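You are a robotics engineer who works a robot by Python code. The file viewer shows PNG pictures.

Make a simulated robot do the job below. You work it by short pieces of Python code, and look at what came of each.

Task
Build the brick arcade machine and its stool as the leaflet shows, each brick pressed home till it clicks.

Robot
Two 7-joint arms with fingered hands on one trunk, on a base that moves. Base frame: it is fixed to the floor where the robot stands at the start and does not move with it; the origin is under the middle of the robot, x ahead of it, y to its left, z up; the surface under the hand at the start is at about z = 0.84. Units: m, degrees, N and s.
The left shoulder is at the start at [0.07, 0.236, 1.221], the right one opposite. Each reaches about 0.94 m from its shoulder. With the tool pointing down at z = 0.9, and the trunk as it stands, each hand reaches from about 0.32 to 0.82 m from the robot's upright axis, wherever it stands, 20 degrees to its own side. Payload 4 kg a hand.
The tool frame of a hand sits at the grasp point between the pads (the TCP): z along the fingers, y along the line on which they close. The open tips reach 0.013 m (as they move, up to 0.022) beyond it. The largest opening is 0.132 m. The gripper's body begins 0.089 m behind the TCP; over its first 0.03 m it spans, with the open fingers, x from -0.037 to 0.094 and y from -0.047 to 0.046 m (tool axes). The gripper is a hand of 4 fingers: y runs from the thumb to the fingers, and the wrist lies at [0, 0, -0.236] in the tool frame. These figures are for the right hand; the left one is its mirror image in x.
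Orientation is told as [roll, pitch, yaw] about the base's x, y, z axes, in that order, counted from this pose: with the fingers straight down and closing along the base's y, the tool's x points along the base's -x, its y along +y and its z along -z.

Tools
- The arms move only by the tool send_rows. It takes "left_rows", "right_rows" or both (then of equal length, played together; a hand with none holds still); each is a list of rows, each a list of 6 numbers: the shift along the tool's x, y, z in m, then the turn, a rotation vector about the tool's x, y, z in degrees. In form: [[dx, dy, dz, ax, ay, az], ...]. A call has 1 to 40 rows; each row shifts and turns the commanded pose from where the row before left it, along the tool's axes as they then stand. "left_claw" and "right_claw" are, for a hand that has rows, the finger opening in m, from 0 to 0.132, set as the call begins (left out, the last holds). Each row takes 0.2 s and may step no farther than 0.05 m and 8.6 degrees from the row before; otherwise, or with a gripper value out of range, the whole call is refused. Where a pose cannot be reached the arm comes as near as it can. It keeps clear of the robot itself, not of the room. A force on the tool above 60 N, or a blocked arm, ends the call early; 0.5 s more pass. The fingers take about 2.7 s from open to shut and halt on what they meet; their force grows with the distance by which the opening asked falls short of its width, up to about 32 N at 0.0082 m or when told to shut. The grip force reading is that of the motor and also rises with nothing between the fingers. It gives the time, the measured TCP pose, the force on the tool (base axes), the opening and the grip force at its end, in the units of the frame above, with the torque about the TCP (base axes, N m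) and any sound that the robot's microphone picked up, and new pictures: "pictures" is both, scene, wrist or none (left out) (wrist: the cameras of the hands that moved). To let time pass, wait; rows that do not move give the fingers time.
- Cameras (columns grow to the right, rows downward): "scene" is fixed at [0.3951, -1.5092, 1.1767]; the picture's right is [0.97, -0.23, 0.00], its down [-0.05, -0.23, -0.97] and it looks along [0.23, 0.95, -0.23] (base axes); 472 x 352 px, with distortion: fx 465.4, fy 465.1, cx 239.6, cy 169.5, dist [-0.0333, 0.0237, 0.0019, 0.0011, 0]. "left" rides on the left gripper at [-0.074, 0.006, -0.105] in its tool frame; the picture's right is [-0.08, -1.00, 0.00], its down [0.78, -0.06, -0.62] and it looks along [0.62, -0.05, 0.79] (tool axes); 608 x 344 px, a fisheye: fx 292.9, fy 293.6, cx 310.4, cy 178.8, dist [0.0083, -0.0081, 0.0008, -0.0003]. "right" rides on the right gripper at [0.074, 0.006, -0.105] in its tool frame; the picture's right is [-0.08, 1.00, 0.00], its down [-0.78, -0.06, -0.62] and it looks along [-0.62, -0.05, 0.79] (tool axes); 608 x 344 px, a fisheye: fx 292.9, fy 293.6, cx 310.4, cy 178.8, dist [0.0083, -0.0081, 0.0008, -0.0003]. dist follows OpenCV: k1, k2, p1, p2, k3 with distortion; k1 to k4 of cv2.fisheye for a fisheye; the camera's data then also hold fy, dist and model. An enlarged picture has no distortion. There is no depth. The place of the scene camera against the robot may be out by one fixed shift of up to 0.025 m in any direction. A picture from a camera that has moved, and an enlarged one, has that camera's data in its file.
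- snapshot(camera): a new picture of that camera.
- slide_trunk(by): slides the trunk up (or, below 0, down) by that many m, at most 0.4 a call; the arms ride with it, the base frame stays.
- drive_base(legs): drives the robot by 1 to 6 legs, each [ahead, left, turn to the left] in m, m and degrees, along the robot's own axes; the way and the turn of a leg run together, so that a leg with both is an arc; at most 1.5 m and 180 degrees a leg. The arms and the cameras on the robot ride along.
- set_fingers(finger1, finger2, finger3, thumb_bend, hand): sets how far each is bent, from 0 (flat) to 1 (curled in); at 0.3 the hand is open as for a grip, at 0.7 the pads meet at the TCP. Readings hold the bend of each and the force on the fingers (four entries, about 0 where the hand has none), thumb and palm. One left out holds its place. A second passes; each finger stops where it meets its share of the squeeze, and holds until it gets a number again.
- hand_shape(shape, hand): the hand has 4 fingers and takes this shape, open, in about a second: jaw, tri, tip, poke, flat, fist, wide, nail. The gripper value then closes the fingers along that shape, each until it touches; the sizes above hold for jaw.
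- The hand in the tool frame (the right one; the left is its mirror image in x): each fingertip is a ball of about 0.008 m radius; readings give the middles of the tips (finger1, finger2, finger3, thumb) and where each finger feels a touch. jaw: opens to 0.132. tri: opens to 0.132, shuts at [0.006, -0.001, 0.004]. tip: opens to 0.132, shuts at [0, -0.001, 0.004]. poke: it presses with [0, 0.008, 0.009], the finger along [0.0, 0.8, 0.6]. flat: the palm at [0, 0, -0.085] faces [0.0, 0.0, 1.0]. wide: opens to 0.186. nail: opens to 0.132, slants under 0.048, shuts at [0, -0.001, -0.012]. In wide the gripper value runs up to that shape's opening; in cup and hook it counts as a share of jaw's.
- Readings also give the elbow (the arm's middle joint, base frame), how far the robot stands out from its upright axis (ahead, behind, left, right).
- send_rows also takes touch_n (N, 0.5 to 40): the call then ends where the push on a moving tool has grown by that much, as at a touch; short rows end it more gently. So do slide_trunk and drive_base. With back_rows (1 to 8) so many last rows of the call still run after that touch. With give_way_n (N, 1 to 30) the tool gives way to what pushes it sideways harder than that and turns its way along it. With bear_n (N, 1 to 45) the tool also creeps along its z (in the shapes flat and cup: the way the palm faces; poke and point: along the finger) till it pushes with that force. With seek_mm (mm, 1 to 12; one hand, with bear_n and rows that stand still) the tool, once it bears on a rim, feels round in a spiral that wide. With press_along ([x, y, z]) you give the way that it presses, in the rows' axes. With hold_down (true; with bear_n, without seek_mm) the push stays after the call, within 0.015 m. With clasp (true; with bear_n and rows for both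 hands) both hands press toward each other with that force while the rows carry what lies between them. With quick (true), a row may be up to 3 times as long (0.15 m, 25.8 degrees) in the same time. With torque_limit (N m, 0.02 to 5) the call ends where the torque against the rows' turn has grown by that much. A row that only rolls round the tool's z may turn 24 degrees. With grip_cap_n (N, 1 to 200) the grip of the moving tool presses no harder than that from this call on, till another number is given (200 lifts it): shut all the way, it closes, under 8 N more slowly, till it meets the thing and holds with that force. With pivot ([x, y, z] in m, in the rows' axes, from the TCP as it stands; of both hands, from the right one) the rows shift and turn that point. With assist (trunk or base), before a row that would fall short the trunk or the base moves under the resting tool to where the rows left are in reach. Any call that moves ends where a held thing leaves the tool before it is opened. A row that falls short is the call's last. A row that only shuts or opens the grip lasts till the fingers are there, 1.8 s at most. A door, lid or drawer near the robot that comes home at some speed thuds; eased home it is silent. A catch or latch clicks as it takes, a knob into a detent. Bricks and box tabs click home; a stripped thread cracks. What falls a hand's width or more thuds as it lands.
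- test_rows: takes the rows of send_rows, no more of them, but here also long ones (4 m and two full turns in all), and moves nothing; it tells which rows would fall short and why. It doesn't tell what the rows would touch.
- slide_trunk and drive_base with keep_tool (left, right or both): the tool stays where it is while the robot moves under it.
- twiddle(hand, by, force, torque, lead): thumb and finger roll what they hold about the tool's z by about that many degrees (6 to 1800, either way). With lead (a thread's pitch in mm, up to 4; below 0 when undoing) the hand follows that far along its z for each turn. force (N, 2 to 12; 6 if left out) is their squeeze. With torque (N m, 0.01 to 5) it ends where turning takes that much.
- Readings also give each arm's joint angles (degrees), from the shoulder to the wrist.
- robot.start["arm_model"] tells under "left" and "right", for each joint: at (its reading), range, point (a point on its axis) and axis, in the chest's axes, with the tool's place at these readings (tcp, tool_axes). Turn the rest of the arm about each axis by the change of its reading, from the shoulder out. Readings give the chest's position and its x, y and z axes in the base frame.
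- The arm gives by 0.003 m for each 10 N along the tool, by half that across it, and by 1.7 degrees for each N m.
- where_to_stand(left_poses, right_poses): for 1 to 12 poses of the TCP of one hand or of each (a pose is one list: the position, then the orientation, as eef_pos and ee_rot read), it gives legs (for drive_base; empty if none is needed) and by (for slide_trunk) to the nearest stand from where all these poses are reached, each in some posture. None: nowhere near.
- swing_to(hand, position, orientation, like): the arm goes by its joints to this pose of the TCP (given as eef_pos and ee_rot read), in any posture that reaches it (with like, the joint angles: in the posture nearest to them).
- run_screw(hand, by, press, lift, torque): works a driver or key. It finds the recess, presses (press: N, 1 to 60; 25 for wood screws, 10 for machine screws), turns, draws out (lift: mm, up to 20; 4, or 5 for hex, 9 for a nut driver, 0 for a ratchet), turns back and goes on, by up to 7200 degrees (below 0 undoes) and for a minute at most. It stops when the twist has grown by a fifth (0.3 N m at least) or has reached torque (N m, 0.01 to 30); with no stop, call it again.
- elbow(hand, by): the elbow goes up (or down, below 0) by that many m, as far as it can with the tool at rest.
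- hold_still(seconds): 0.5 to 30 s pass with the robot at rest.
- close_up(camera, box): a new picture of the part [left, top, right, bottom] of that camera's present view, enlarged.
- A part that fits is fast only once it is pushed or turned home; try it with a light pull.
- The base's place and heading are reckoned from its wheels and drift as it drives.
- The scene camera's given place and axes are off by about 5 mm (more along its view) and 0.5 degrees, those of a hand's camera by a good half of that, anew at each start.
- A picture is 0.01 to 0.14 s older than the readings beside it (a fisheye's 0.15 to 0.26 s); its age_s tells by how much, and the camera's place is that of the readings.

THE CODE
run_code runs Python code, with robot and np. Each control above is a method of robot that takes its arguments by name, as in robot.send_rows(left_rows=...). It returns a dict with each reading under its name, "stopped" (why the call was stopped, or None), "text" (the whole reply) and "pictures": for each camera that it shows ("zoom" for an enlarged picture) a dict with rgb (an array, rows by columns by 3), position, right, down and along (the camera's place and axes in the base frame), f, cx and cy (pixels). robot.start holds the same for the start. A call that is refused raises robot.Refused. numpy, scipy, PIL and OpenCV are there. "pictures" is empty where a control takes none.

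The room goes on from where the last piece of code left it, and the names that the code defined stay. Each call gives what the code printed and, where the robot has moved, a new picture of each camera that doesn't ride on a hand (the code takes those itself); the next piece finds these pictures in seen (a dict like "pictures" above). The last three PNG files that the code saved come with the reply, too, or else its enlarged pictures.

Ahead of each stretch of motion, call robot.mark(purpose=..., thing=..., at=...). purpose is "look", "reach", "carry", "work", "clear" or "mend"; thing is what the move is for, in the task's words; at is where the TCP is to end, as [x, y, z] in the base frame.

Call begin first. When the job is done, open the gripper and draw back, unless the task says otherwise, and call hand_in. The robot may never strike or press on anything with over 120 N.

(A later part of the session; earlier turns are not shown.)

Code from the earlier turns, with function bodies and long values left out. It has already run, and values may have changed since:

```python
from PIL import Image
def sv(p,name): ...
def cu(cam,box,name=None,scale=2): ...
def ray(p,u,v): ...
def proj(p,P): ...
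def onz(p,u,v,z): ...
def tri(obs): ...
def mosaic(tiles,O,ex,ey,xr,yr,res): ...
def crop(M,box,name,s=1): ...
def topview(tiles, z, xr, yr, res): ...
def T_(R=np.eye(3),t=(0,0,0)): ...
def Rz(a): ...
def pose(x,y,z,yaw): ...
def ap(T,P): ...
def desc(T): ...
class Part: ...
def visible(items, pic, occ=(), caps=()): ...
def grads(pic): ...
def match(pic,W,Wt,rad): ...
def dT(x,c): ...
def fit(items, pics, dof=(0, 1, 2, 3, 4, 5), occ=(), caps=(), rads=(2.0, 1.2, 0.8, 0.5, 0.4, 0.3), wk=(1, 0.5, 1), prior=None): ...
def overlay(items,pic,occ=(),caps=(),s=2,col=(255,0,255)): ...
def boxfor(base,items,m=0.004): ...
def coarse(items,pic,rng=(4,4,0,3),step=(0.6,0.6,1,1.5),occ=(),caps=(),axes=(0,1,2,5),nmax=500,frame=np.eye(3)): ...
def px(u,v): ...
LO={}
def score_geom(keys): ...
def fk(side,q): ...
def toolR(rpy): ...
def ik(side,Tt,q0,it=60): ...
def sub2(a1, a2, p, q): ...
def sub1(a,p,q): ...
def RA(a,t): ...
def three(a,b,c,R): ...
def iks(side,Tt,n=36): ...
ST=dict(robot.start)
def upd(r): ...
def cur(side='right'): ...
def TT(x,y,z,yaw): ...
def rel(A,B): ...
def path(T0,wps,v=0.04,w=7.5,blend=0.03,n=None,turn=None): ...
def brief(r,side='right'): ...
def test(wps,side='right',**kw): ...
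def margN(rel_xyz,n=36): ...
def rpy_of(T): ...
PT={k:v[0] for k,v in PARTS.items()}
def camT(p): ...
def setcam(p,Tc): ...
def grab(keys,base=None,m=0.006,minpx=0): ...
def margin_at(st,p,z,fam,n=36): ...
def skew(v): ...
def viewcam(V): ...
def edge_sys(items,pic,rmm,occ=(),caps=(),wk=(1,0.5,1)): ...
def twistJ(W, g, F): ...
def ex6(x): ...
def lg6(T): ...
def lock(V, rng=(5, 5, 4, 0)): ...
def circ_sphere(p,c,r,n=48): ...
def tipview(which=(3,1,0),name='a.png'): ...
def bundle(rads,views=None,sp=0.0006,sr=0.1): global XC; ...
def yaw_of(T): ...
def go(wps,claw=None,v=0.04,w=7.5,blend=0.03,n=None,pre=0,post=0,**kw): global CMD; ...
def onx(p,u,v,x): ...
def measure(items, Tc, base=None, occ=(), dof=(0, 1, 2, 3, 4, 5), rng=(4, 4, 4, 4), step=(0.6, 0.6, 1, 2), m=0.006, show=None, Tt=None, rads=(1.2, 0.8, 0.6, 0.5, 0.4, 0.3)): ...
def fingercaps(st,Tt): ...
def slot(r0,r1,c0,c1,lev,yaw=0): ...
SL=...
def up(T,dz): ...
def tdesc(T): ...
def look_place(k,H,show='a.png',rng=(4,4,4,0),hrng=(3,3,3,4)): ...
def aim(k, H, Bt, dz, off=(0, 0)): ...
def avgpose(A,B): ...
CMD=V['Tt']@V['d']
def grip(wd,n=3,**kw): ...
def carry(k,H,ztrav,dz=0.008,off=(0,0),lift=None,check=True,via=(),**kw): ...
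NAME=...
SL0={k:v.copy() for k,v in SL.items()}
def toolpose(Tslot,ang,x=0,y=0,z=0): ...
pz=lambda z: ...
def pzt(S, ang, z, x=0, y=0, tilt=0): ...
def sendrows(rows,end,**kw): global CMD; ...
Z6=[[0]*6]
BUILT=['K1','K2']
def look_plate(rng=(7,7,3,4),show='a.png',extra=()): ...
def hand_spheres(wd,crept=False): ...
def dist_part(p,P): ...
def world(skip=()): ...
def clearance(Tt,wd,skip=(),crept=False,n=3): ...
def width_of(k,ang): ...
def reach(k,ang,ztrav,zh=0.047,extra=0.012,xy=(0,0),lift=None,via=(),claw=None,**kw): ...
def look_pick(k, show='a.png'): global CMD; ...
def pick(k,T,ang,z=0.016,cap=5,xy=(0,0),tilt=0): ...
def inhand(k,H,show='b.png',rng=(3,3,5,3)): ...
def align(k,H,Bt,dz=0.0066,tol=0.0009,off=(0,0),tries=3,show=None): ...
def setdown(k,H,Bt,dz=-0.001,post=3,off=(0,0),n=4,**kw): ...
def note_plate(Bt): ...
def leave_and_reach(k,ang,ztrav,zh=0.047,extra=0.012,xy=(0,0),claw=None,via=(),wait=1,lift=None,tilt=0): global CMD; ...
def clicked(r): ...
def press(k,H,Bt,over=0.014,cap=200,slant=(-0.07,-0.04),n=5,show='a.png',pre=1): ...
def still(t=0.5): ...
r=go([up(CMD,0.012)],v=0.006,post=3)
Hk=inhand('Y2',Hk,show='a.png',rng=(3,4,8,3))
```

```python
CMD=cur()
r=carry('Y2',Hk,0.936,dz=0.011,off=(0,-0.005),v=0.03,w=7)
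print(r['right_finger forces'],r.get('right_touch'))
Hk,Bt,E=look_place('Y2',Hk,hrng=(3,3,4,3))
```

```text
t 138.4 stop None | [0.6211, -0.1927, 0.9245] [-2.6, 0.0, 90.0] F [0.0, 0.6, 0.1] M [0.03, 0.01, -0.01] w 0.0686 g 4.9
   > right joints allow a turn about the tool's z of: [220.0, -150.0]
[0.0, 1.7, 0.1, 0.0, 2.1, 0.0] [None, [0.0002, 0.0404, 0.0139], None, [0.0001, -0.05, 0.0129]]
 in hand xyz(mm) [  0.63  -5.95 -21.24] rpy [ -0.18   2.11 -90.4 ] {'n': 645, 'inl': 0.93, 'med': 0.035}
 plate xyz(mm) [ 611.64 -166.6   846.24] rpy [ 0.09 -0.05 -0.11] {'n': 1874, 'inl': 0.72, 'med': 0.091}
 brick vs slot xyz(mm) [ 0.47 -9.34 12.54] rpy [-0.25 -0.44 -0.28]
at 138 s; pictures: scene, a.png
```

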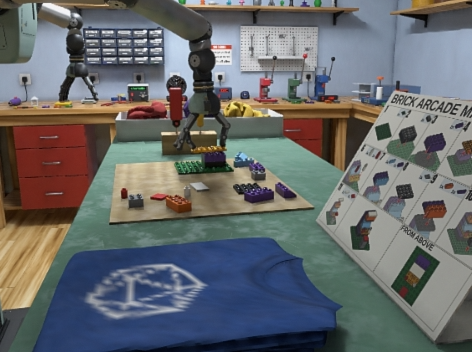

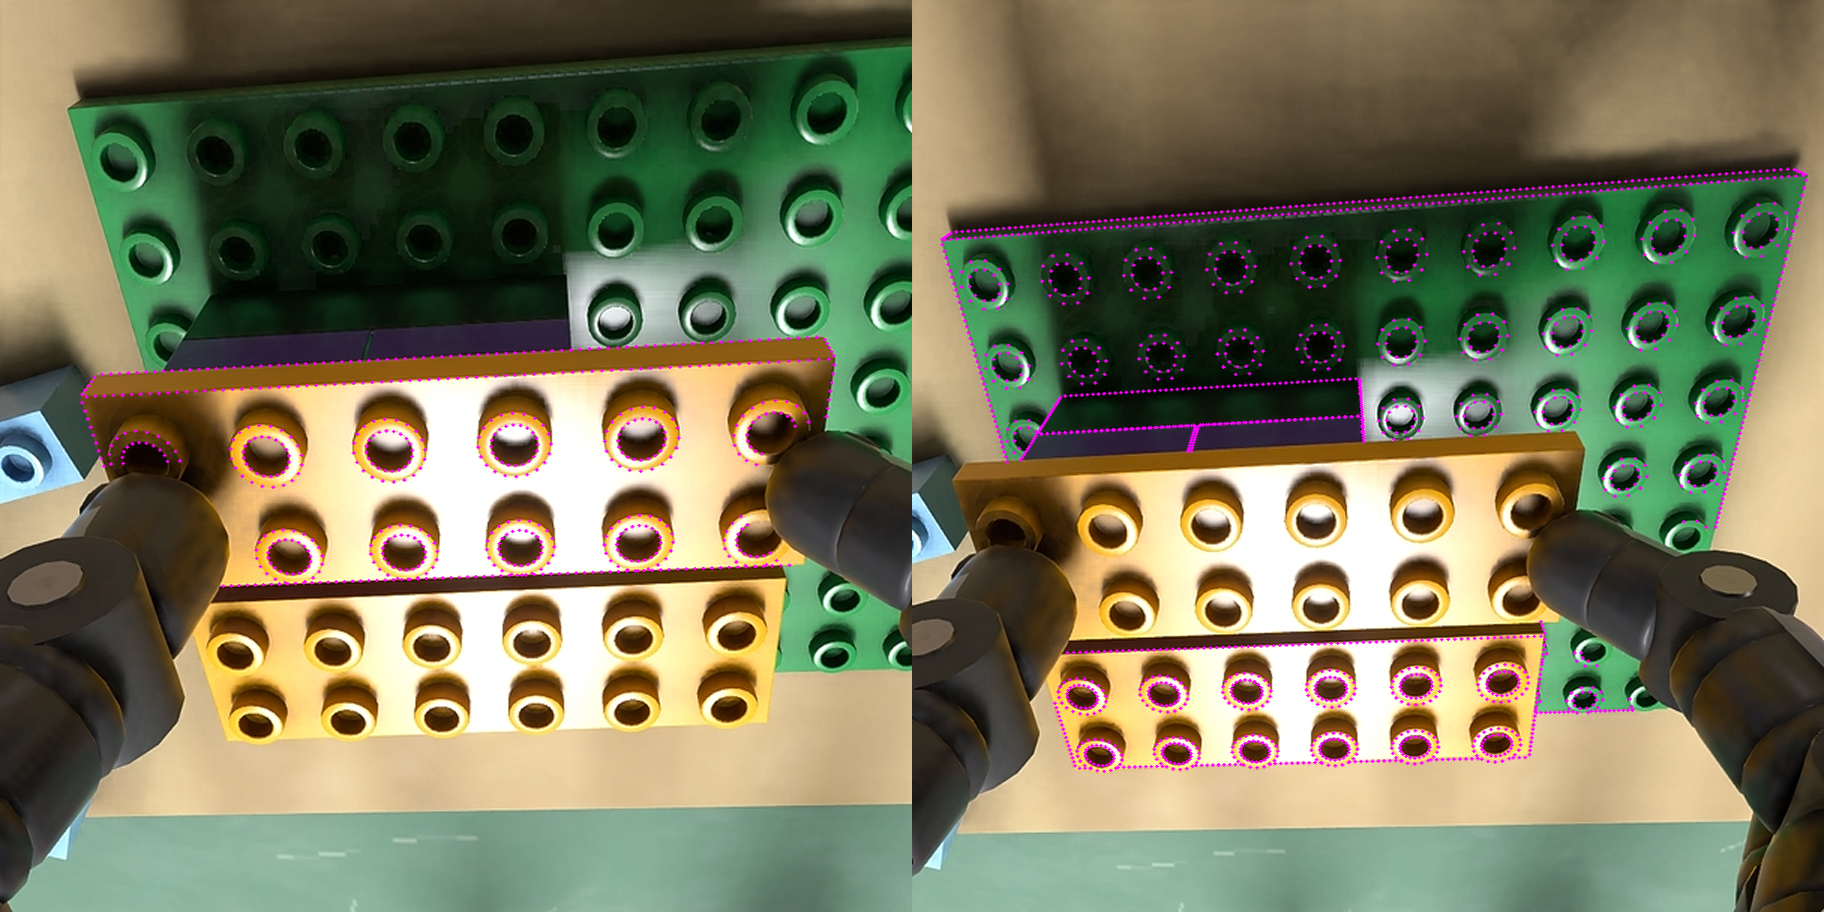

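```python
Hk,Bt,E=align('Y2',Hk,Bt,dz=0.007,off=(0,-0.0008),tol=0.0012)
Bfree=CMD@Bt
r=setdown('Y2',Hk,Bt,dz=0.0015,post=2,n=3,off=(0,-0.0001))
Hk,Bt,E=look_place('Y2',Hk,hrng=(2,2,4,2))
```

```text
t 139.5 stop None | [0.6196, -0.1838, 0.9193] [-2.0, -0.2, 90.0] F [-0.5, -0.3, 0.7] M [-0.01, -0.04, -0.06] w 0.0686 g 5.3
   > right joints allow a turn about the tool's z of: [220.0, -150.0]
 in hand xyz(mm) [  0.62  -5.95 -21.2 ] rpy [ -0.07   2.17 -90.37] {'n': 645, 'inl': 0.89, 'med': 0.045}
 plate xyz(mm) [ 610.68 -165.25  846.62] rpy [ 0.34  0.06 -0.11] {'n': 1850, 'inl': 0.74, 'med': 0.089}
 brick vs slot xyz(mm) [-0.41 -1.52  7.02] rpy [-0.19  0.11 -0.26]
t 140.6 stop None | [0.6207, -0.1815, 0.9156] [-2.2, -0.4, 90.6] F [-0.6, -0.6, 3.9] M [-0.02, -0.01, -0.01] w 0.0684 g 5.3
   > right joints allow a turn about the tool's z of: [220.0, -150.0]
  mean [-0.15, -0.54, 4.05] ff [0.1, 3.4, 0.0, 0.0, 3.9, 0.0] [0.0004, 0.0398, 0.0047] [0.0001, -0.0461, 0.0045]
 in hand xyz(mm) [  0.54  -6.09 -20.79] rpy [ -1.01   1.84 -90.49] {'n': 643, 'inl': 0.93, 'med': 0.041}
 plate xyz(mm) [ 611.38 -164.85  847.11] rpy [0.03 0.02 0.07] {'n': 1908, 'inl': 0.74, 'med': 0.094}
 brick vs slot xyz(mm) [0.15 0.11 3.16] rpy [-0.62 -0.37  0.03]
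at 141 s; pictures: scene, a.png
```

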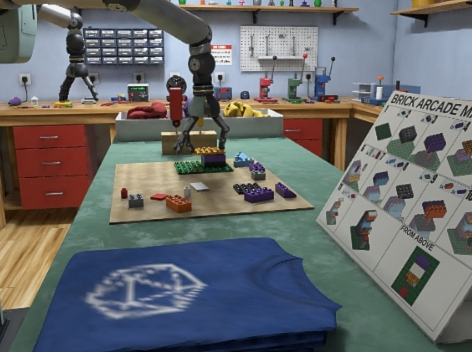

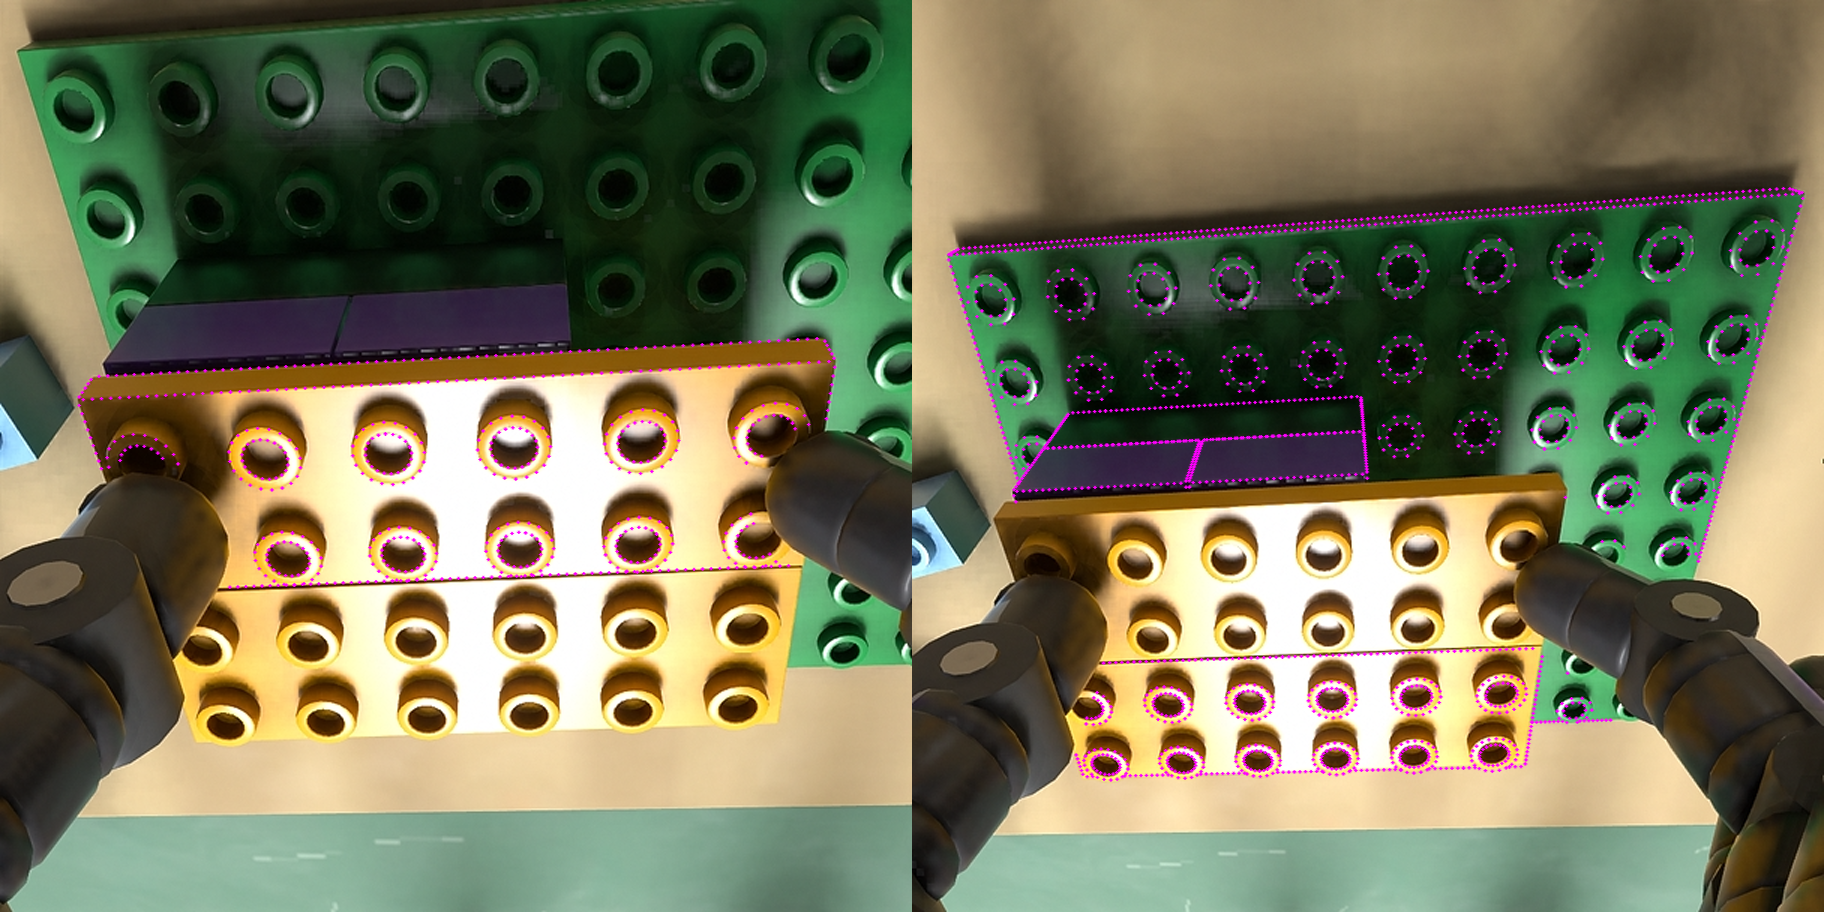

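```python
note_plate(Bt)
a=up(CMD,0.002);S=Bfree@SL0['Y2'];top=pzt(S,90,0.033,x=0.0155,tilt=2.5);h=up(a,0.012)
robot.mark(purpose='work',thing=NAME['Y2'],at=pzt(S,90,0.019,x=0.0155)[:3,3].tolist())
r=sendrows(path(CMD,[a],n=1)+Z6*2+path(a,[h],n=2),h,right_claw=0.088)
r=sendrows(path(CMD,[top],n=6)+Z6*3,top,right_claw=0.0145)
Hk=np.linalg.inv(cur())@LO['BP']@SL0['Y2']@T_(t=(0,0,.0033))
Hk,Bt,E=look_place('Y2',Hk,hrng=(3,3,4,2))
```

```text
t 141.9 stop None | [0.6202, -0.1826, 0.9273] [-2.1, -0.4, 90.6] F [-0.6, -0.1, 0.3] M [0.01, -0.02, 0.01] w 0.0884 g 0.2
   > right joints allow a turn about the tool's z of: [220.0, -150.0]
  mean None ff [0.0, 0.0, 0.1, 0.0, 0.0, 0.1] [0.0001, 0.0517, 0.0047] [0.0, -0.0544, 0.0037]
t 144.2 stop None | [0.6414, -0.1825, 0.9224] [-2.5, -0.3, 89.9] F [-0.2, 0.1, -0.2] M [0.0, -0.02, 0.0] w 0.0157 g 0.0
   > right joints allow a turn about the tool's z of: [220.0, -150.0]
  mean [0.13, -0.1, 0.04] ff [0.0, 0.0, 0.1, 0.0, 0.0, 0.1] [-0.0003, 0.011, 0.0036] [0.0002, -0.0184, 0.0032]
 in hand xyz(mm) [ -0.49  15.78 -27.87] rpy [ -0.66   2.34 -90.04] {'n': 519, 'inl': 0.93, 'med': 0.045}
 plate xyz(mm) [ 610.83 -166.85  845.96] rpy [ 0.08 -0.02 -0.23] {'n': 1667, 'inl': 0.82, 'med': 0.075}
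 brick vs slot xyz(mm) [0.11 0.17 3.12] rpy [-0.44 -0.13  0.09]
at 144 s; pictures: scene, a.png
```

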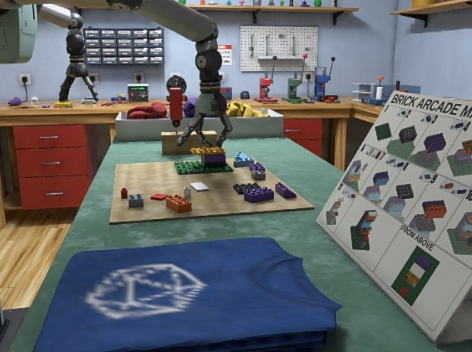

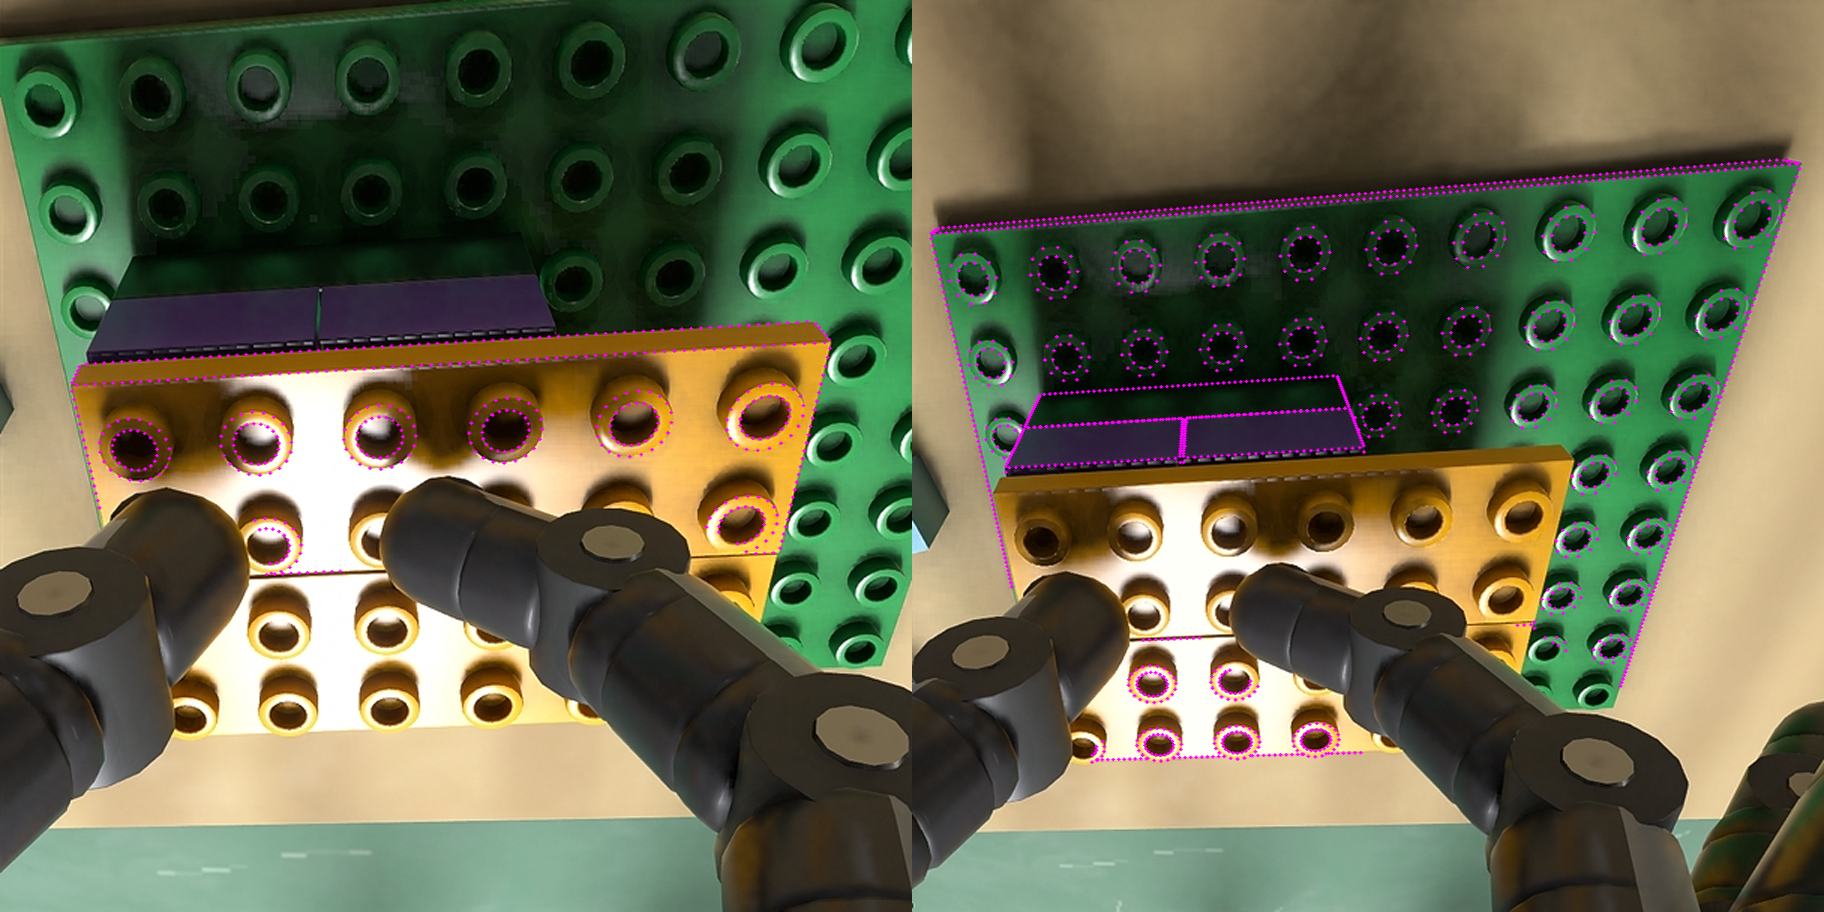

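```python
import inspect
print(desc(CMD) if callable(desc) else '')
print(Bt)
print(SL['Y1'],SL0['Y1'],SL0['Y2'])
```

```text
xyz(mm) [ 643.65 -178.87  922.39] rpy [-177.7     0.44  -89.65]
[[ 0.0023 -1.     -0.0039 -0.0152]
 [-0.9991 -0.0021 -0.0433  0.0339]
 [ 0.0433  0.004  -0.9991  0.0751]
 [ 0.      0.      0.      1.    ]]
[[1.     0.     0.     0.016 ]
 [0.     1.     0.     0.016 ]
 [0.     0.     1.     0.0481]
 [0.     0.     0.     1.    ]] [[1.     0.     0.     0.016 ]
 [0.     1.     0.     0.016 ]
 [0.     0.     1.     0.0448]
 [0.     0.     0.     1.    ]] [[ 1.      0.      0.      0.016 ]
 [ 0.      1.      0.     -0.016 ]
 [ 0.      0.      1.      0.0448]
 [ 0.      0.      0.      1.    ]]
at 144 s; pictures: none, as the robot has not moved
```

```python
print(desc(cur()))
for k in SL0: print(k,NAME.get(k),np.round(SL0[k][:3,3]*1000,1),round(yaw_of(SL0[k])),{a:b for a,b in vars(PT[k]).items() if np.isscalar(b)})
```

```text
xyz(mm) [ 641.4 -182.5  922.4] rpy [-177.5    0.3  -90.1]
K2 first black brick [32.  16.   6.4] 0 {'nx': 4, 'ny': 2, 'hp': 3, 'kind': 'box', 'sd': 0, 'a': 0.0317, 'b': 0.0157, 'h': 0.019200000000000002}
K1 second black brick [ 32.  -16.    6.4] 0 {'nx': 4, 'ny': 2, 'hp': 3, 'kind': 'box', 'sd': 0, 'a': 0.0317, 'b': 0.0157, 'h': 0.019200000000000002}
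P1 purple brick (step 3) [48.   0.  25.6] 0 {'nx': 2, 'ny': 4, 'hp': 3, 'kind': 'box', 'sd': 0, 'a': 0.0157, 'b': 0.0317, 'h': 0.019200000000000002}
P2 purple brick (step 3) [16.   0.  25.6] 0 {'nx': 2, 'ny': 4, 'hp': 3, 'kind': 'box', 'sd': 0, 'a': 0.0157, 'b': 0.0317, 'h': 0.019200000000000002}
Y1 yellow plate [16.  16.  44.8] 0 {'nx': 6, 'ny': 2, 'hp': 1, 'kind': 'box', 'sd': 0, 'a': 0.0477, 'b': 0.0157, 'h': 0.0064}
Y2 yellow plate [ 16.  -16.   44.8] 0 {'nx': 6, 'ny': 2, 'hp': 1, 'kind': 'box', 'sd': 0, 'a': 0.0477, 'b': 0.0157, 'h': 0.0064}
P3 purple brick (step 5) [48.   0.  51.2] 0 {'nx': 2, 'ny': 4, 'hp': 3, 'kind': 'box', 'sd': 0, 'a': 0.0157, 'b': 0.0317, 'h': 0.019200000000000002}
BS light blue slope [16.   0.  51.2] 0 {'nx': 2, 'ny': 4, 'hp': 3, 'kind': 'slope', 'sd': -1, 'a': 0.0157, 'b': 0.0317, 'h': 0.019200000000000002}
RR red round brick [-24.   24.   51.2] 0 {'nx': 1, 'ny': 1, 'hp': 3, 'kind': 'round', 'sd': 0, 'a': 0.0077, 'b': 0.0077, 'h': 0.019200000000000002}
RW white round brick [-24.  -24.   51.2] 0 {'nx': 1, 'ny': 1, 'hp': 3, 'kind': 'round', 'sd': 0, 'a': 0.0077, 'b': 0.0077, 'h': 0.019200000000000002}
P4 purple brick (step 7) [48.   0.  70.4] 0 {'nx': 2, 'ny': 4, 'hp': 3, 'kind': 'box', 'sd': 0, 'a': 0.0157, 'b': 0.0317, 'h': 0.019200000000000002}
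B1 light blue brick [24.   0.  70.4] 0 {'nx': 1, 'ny': 4, 'hp': 3, 'kind': 'box', 'sd': 0, 'a': 0.0077, 'b': 0.0317, 'h': 0.019200000000000002}
KP black plate [32.   0.  89.6] 0 {'nx': 4, 'ny': 4, 'hp': 1, 'kind': 'box', 'sd': 0, 'a': 0.0317, 'b': 0.0317, 'h': 0.0064}
PS purple slope [48.  0. 96.] 0 {'nx': 2, 'ny': 4, 'hp': 3, 'kind': 'slope', 'sd': 1, 'a': 0.0157, 'b': 0.0317, 'h': 0.019200000000000002}
OR orange brick [16.  0. 96.] 0 {'nx': 2, 'ny': 4, 'hp': 3, 'kind': 'box', 'sd': 0, 'a': 0.0157, 'b': 0.0317, 'h': 0.019200000000000002}
G1 grey stool brick [-64.    0.    6.4] 0 {'nx': 2, 'ny': 2, 'hp': 3, 'kind': 'box', 'sd': 0, 'a': 0.0157, 'b': 0.0157, 'h': 0.019200000000000002}
G2 grey stool brick [-64.    0.   25.6] 0 {'nx': 2, 'ny': 2, 'hp': 3, 'kind': 'box', 'sd': 0, 'a': 0.0157, 'b': 0.0157, 'h': 0.019200000000000002}
TW white tile [ 16.    0.  115.2] 0 {'nx': 2, 'ny': 4, 'hp': 1, 'kind': 'tile', 'sd': 0, 'a': 0.0157, 'b': 0.0317, 'h': 0.0064}
TR red tile [-64.    0.   44.8] 0 {'nx': 2, 'ny': 2, 'hp': 1, 'kind': 'tile', 'sd': 0, 'a': 0.0157, 'b': 0.0157, 'h': 0.0064}
at 144 s; pictures: none, as the robot has not moved
```

```python
S=CMD@Bt@SL0['Y2']
print(desc(np.linalg.inv(S)@CMD))
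g=pzt(S,90,0.007,x=0.0155,tilt=2.5);a=pzt(S,90,0.0235,x=0.0155,tilt=2.5)
print(desc(np.linalg.inv(S)@g))
robot.mark(purpose='work',thing='yellow plate',at=pzt(S,90,0.0186,x=0.0155,tilt=2.5)[:3,3].tolist())
r=sendrows(Z6+path(CMD,[a],n=2)+path(a,[g],n=6)+Z6*2,g,grip_cap_n=200)
print(r['text'][-400:])
cu('right',[200,60,480,260],'a.png',1.5);cu('scene',[170,110,249,184],'b.png',1.5)
```

```text
xyz(mm) [14.66  0.58 31.65] rpy [-177.52    0.22  -89.87]
xyz(mm) [14.93  0.    6.99] rpy [-177.5    0.   -90. ]
t 146.9 stop None | [0.6414, -0.1815, 0.9083] [-2.8, -0.4, 90.0] F [-4.5, -2.2, 21.9] M [-0.04, 0.06, 0.0] w 0.0177 g 12.5
   > right joints allow a turn about the tool's z of: [230.0, -150.0]
   > heard: click
  mean [-5.02, -1.23, 22.18] ff [0.0, 22.5, 0.0, 0.0, 15.5, 0.0] [-0.0008, 0.0119, 0.0019] [-0.0007, -0.0131, 0.0008]
1.3, -110.2, 63.9, -67.4, 5.3, -45.5]
right_elbow: [0.4042, -0.3346, 1.3141]
right joints allow a turn about the tool's z of: [230.0, -150.0]
trunk travel left (down, up): [-0.82, 0.12]
robot x, y, heading: [0.0004, -0.0027, -0.2]
stands out: [0.701, 0.288, 0.72, 0.414]
chest position: [-0.0006, 0.0019, 1.341]
chest axes: [[1.0, 0.0, 0.0006], [0.0, 1.0, -0.002], [-0.0006, 0.002, 1.0]]
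heard: click
at 147 s; pictures: scene, a.png, b.png
```

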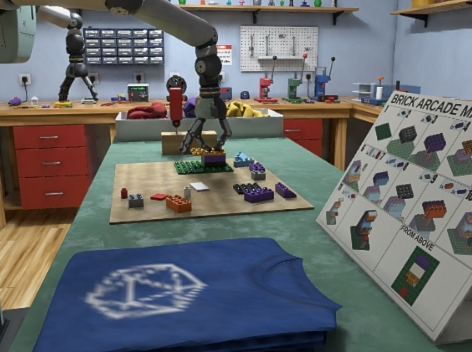

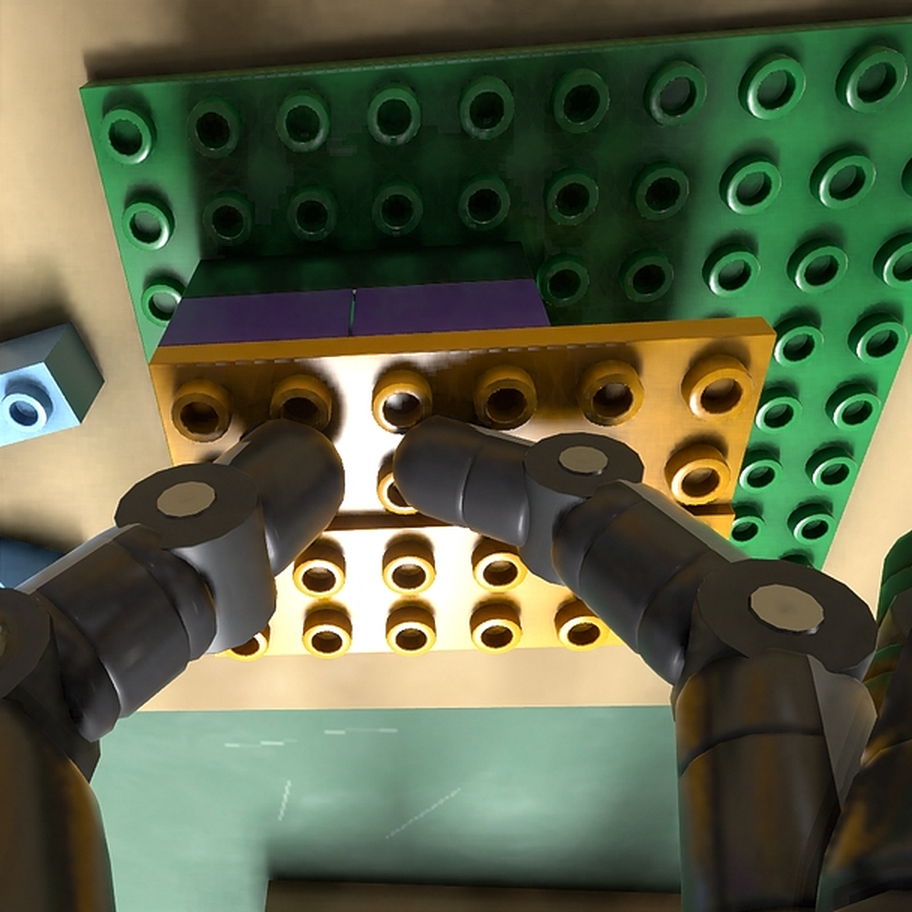

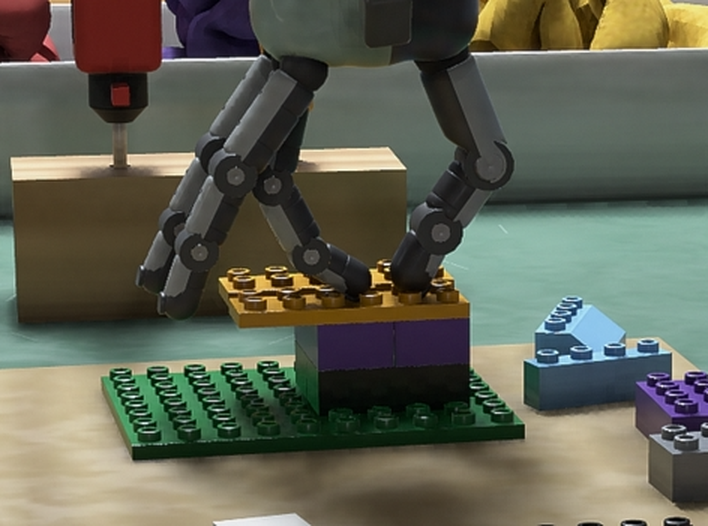

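```python
BUILT.append('Y2')
a=pzt(S,90,0.033,x=0.0155,tilt=2.5)
robot.mark(purpose='reach',thing='yellow plate',at=(T_(t=(0,0.032,0))@a)[:3,3].tolist())
r=sendrows(path(CMD,[a],n=4)+Z6*1,a,right_claw=0.018)
print(r['right_finger forces'])
if not r['stopped'] and max(r['right_finger forces'])<0.5:
    a=pzt(S@T_(t=(0,0.032,0)),90,0.033,x=0.0155,tilt=2.5)
    r=sendrows(path(CMD,[a],n=2)+Z6*3,a,right_claw=0.0145)
    Bt=look_plate()
    S=CMD@Bt@SL0['Y1'];print(desc(np.linalg.inv(S)@CMD))
```

```text
t 148.3 stop None | [0.6422, -0.1817, 0.9245] [-2.6, -0.3, 90.1] F [0.3, -0.3, 0.3] M [0.01, 0.0, 0.02] w 0.0181 g 0.0
   > right joints allow a turn about the tool's z of: [220.0, -150.0]
  mean None ff [0.1, 0.0, 0.0, 0.1, 0.0, 0.1] [-0.0005, 0.017, 0.0059] [0.0002, -0.0197, 0.0036]
[0.1, 0.0, 0.0, 0.1, 0.0, 0.1]
t 149.6 stop None | [0.6423, -0.1506, 0.9249] [-2.6, -0.3, 90.1] F [-0.6, -1.0, -0.7] M [-0.01, 0.01, -0.02] w 0.0147 g 0.1
   > right joints allow a turn about the tool's z of: [220.0, -150.0]
  mean [-0.06, -0.34, -0.12] ff [0.0, 0.1, 0.1, 0.0, 0.0, 0.0] [-0.0004, 0.0156, 0.0057] [0.0001, -0.0167, 0.0032]
 plate xyz(mm) [ 610.92 -166.19  846.76] rpy [-0.15 -0.02 -0.02] {'n': 2557, 'inl': 0.82, 'med': 0.067}
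xyz(mm) [15.4  -0.61 33.38] rpy [-177.42    0.45  -89.88]
at 150 s; pictures: scene, a.png
```

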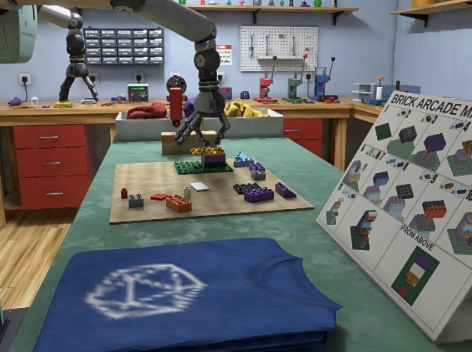

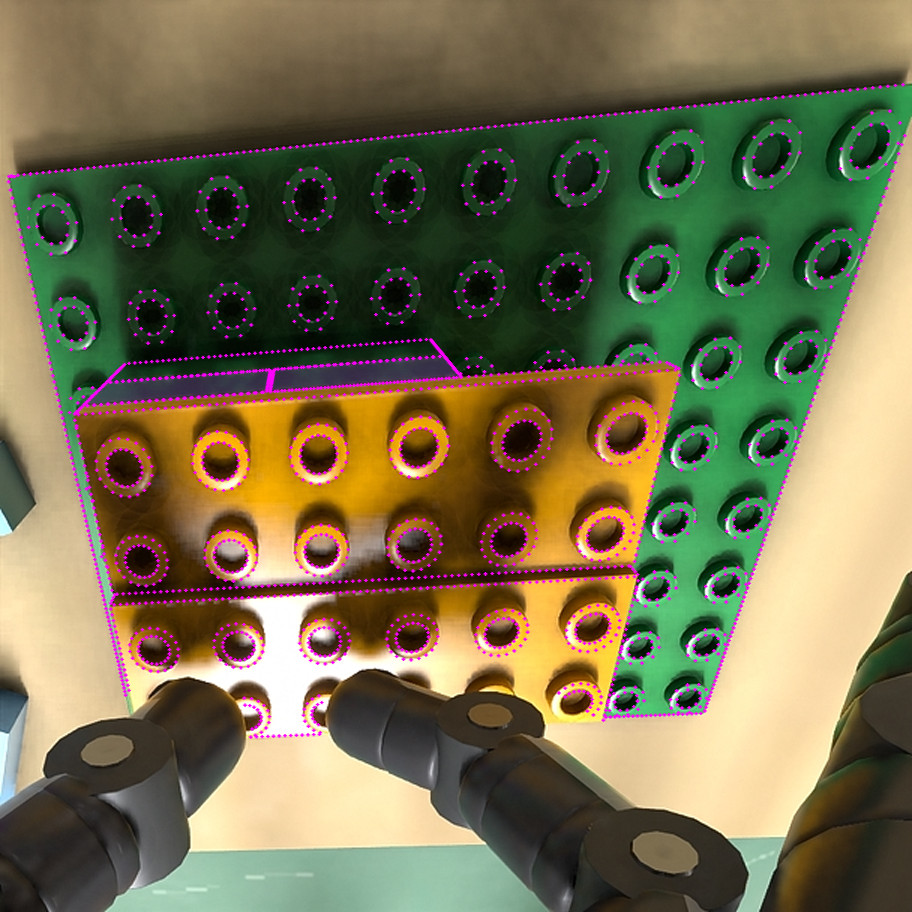

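```python
g=pzt(S,90,0.007,x=0.0155,tilt=2.5);a=pzt(S,90,0.0235,x=0.0155,tilt=2.5)
robot.mark(purpose='work',thing='yellow plate',at=pzt(S,90,0.0186,x=0.0155,tilt=2.5)[:3,3].tolist())
r=sendrows(path(CMD,[a],n=2)+path(a,[g],n=6)+Z6*2,g,grip_cap_n=200)
cu('right',[200,60,480,260],'a.png',1.2);cu('scene',[170,110,249,184],'b.png',1.5)
```

```text
t 151.7 stop None | [0.6424, -0.1503, 0.9103] [-2.7, 0.0, 89.5] F [-3.6, -1.1, 24.1] M [-0.03, 0.08, -0.01] w 0.0154 g 0.0
   > right joints allow a turn about the tool's z of: [230.0, -150.0]
   > heard: click
  mean [-3.35, -1.21, 23.96] ff [0.1, 17.1, 0.1, 0.1, 9.3, 0.0] [-0.0005, 0.0138, 0.0036] [-0.0001, -0.0158, 0.0023]
at 152 s; pictures: scene, a.png, b.png
```

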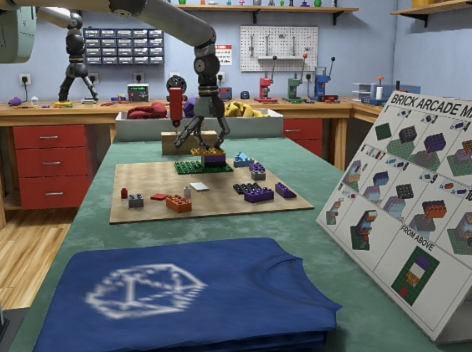

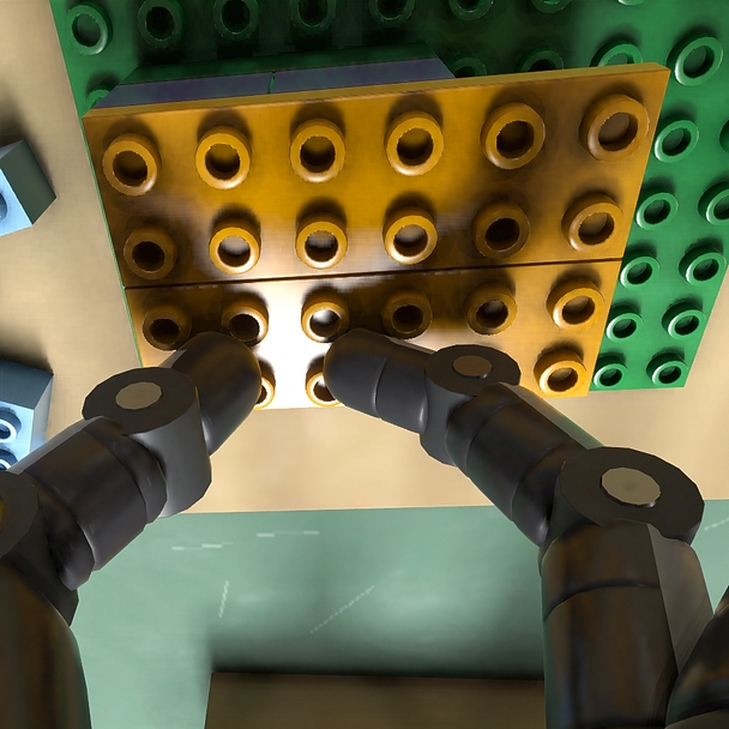

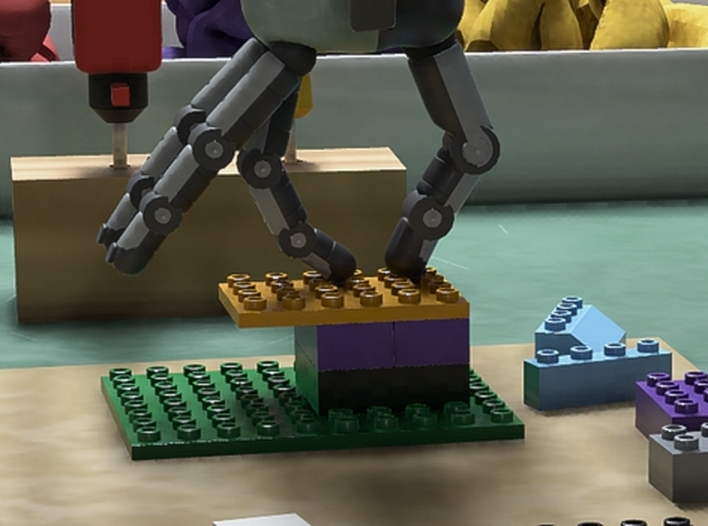

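```python
SL['Y1']=SL0['Y1'].copy()
p=robot.snapshot(camera='left')['pictures']['left']
Image.fromarray(p['rgb']).resize((1216,688),Image.LANCZOS).save('a.png')
print(p['position'],p['right'],p['down'],p['along'])
print({k:ST[k] for k in ST if k.startswith('left') or k in('stands out',)})
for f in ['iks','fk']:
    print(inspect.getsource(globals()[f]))
cu('scene',[0,0,236,352],'b.png',1)
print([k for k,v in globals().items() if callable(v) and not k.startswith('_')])
```

```text
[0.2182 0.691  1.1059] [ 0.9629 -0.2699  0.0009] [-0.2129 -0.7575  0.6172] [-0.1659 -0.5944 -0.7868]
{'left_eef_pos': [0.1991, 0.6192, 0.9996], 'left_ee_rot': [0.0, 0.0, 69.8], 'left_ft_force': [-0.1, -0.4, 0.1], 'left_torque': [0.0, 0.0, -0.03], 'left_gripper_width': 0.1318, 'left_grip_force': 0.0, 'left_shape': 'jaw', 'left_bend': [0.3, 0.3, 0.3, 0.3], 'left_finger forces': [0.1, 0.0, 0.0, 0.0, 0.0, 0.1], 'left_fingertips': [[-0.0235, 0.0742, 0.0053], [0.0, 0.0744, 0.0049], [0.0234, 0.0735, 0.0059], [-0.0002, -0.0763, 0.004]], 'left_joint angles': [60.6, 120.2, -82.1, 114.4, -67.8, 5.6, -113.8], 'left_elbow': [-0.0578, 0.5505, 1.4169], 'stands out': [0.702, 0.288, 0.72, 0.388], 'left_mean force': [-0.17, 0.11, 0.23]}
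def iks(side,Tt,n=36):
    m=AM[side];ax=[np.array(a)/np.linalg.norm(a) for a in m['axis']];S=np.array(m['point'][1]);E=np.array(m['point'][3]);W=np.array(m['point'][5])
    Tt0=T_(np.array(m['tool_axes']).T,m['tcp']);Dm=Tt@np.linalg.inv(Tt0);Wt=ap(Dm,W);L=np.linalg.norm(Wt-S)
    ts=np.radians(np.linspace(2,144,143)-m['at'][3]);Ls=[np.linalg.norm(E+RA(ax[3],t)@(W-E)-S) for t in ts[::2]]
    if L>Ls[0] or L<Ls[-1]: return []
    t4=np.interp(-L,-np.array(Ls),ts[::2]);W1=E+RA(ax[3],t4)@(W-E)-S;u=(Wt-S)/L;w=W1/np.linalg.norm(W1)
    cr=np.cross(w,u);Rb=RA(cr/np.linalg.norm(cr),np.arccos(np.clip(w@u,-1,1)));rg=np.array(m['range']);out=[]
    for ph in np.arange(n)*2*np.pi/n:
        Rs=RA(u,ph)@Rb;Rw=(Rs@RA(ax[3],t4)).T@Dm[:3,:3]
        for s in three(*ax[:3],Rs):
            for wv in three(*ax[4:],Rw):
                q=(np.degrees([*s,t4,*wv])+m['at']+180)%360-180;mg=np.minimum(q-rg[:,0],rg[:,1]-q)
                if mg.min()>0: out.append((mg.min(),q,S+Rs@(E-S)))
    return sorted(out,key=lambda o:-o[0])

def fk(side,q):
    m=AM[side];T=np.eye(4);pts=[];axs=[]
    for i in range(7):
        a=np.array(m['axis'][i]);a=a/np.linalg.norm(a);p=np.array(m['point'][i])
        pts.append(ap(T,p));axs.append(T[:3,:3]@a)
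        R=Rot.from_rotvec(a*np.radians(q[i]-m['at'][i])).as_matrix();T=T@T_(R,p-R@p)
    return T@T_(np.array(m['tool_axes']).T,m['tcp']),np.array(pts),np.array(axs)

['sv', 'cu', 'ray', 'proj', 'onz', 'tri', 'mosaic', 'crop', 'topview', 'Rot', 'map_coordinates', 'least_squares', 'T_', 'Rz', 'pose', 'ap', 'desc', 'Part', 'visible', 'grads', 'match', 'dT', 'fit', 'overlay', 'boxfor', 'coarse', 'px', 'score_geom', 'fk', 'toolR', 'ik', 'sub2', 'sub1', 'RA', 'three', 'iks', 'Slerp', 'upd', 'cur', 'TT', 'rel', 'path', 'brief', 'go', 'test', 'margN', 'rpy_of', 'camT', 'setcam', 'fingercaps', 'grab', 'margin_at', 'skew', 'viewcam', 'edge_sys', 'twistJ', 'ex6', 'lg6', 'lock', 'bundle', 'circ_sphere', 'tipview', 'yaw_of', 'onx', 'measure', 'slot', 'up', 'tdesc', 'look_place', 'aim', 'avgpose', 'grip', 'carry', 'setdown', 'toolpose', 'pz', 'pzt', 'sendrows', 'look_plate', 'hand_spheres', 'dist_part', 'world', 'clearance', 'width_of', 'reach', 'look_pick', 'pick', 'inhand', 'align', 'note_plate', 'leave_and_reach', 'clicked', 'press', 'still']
at 152 s; pictures: a.png, b.png
```

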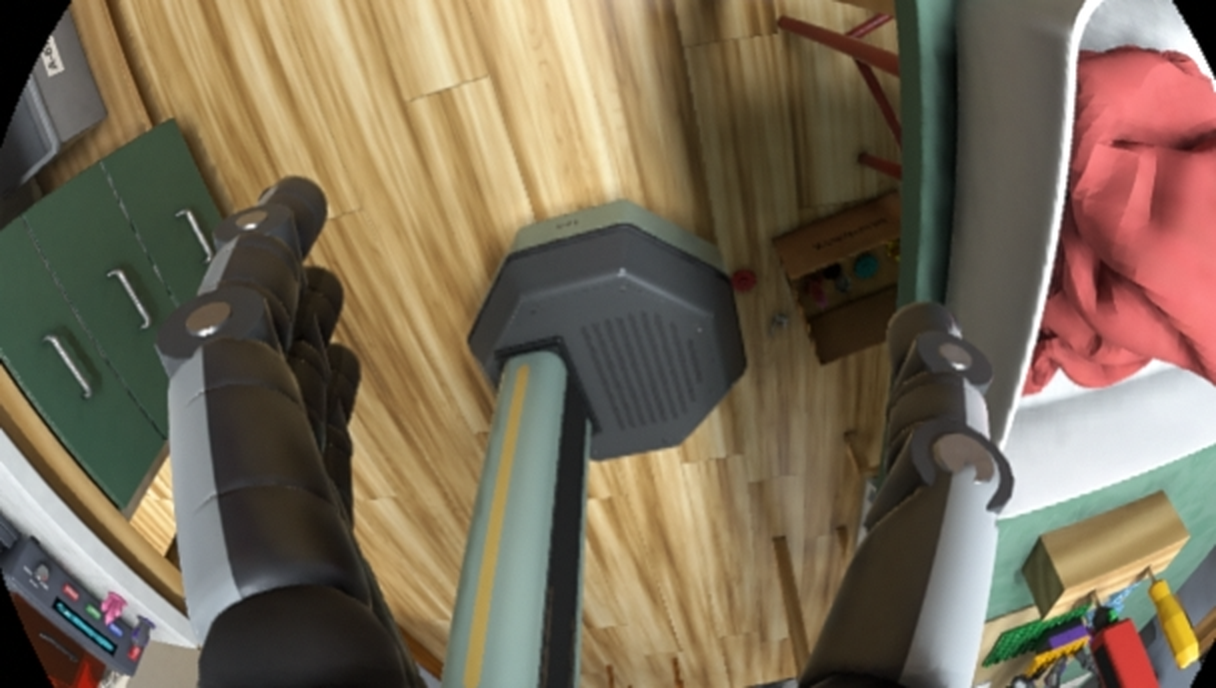

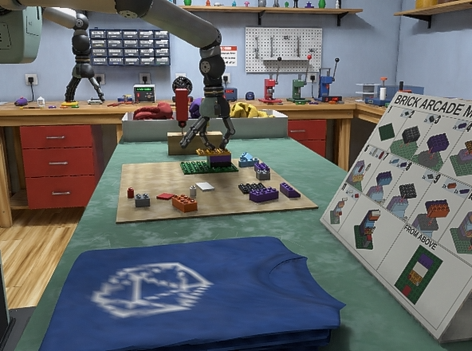

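```python
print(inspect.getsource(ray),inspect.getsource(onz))
z=cu('left',[220,80,420,250],'a.png',1.2)
print(z['rgb'].shape)
for nm,uv in dict(cab1=(175,120),cab2=(222,225),gear=(744,280),hook=(780,322),cart=(773,238),cart2=(820,362)).items():
    try: print(nm,onz(p,uv[0]/2,uv[1]/2,0.0))
    except Exception as e: print(e)
```

```text
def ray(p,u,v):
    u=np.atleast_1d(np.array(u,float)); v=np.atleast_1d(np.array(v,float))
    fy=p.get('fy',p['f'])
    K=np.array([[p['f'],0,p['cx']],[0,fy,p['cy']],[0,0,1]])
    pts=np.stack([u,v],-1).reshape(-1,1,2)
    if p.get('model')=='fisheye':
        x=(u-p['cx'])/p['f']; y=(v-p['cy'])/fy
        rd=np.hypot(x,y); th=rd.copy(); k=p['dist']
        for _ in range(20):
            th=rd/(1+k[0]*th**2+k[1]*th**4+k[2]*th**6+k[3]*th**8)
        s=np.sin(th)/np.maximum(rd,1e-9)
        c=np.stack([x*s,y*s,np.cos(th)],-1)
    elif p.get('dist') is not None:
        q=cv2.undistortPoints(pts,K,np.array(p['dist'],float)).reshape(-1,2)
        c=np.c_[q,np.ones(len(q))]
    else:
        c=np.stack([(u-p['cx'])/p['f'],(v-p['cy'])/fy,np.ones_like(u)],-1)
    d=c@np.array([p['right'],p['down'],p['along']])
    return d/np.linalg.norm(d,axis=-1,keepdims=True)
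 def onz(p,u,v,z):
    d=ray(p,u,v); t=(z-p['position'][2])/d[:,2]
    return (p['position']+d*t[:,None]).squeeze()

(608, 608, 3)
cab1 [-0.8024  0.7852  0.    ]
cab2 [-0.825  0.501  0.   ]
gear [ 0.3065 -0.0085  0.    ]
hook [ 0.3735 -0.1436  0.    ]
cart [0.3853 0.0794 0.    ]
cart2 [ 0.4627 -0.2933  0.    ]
at 152 s; pictures: a.png
```

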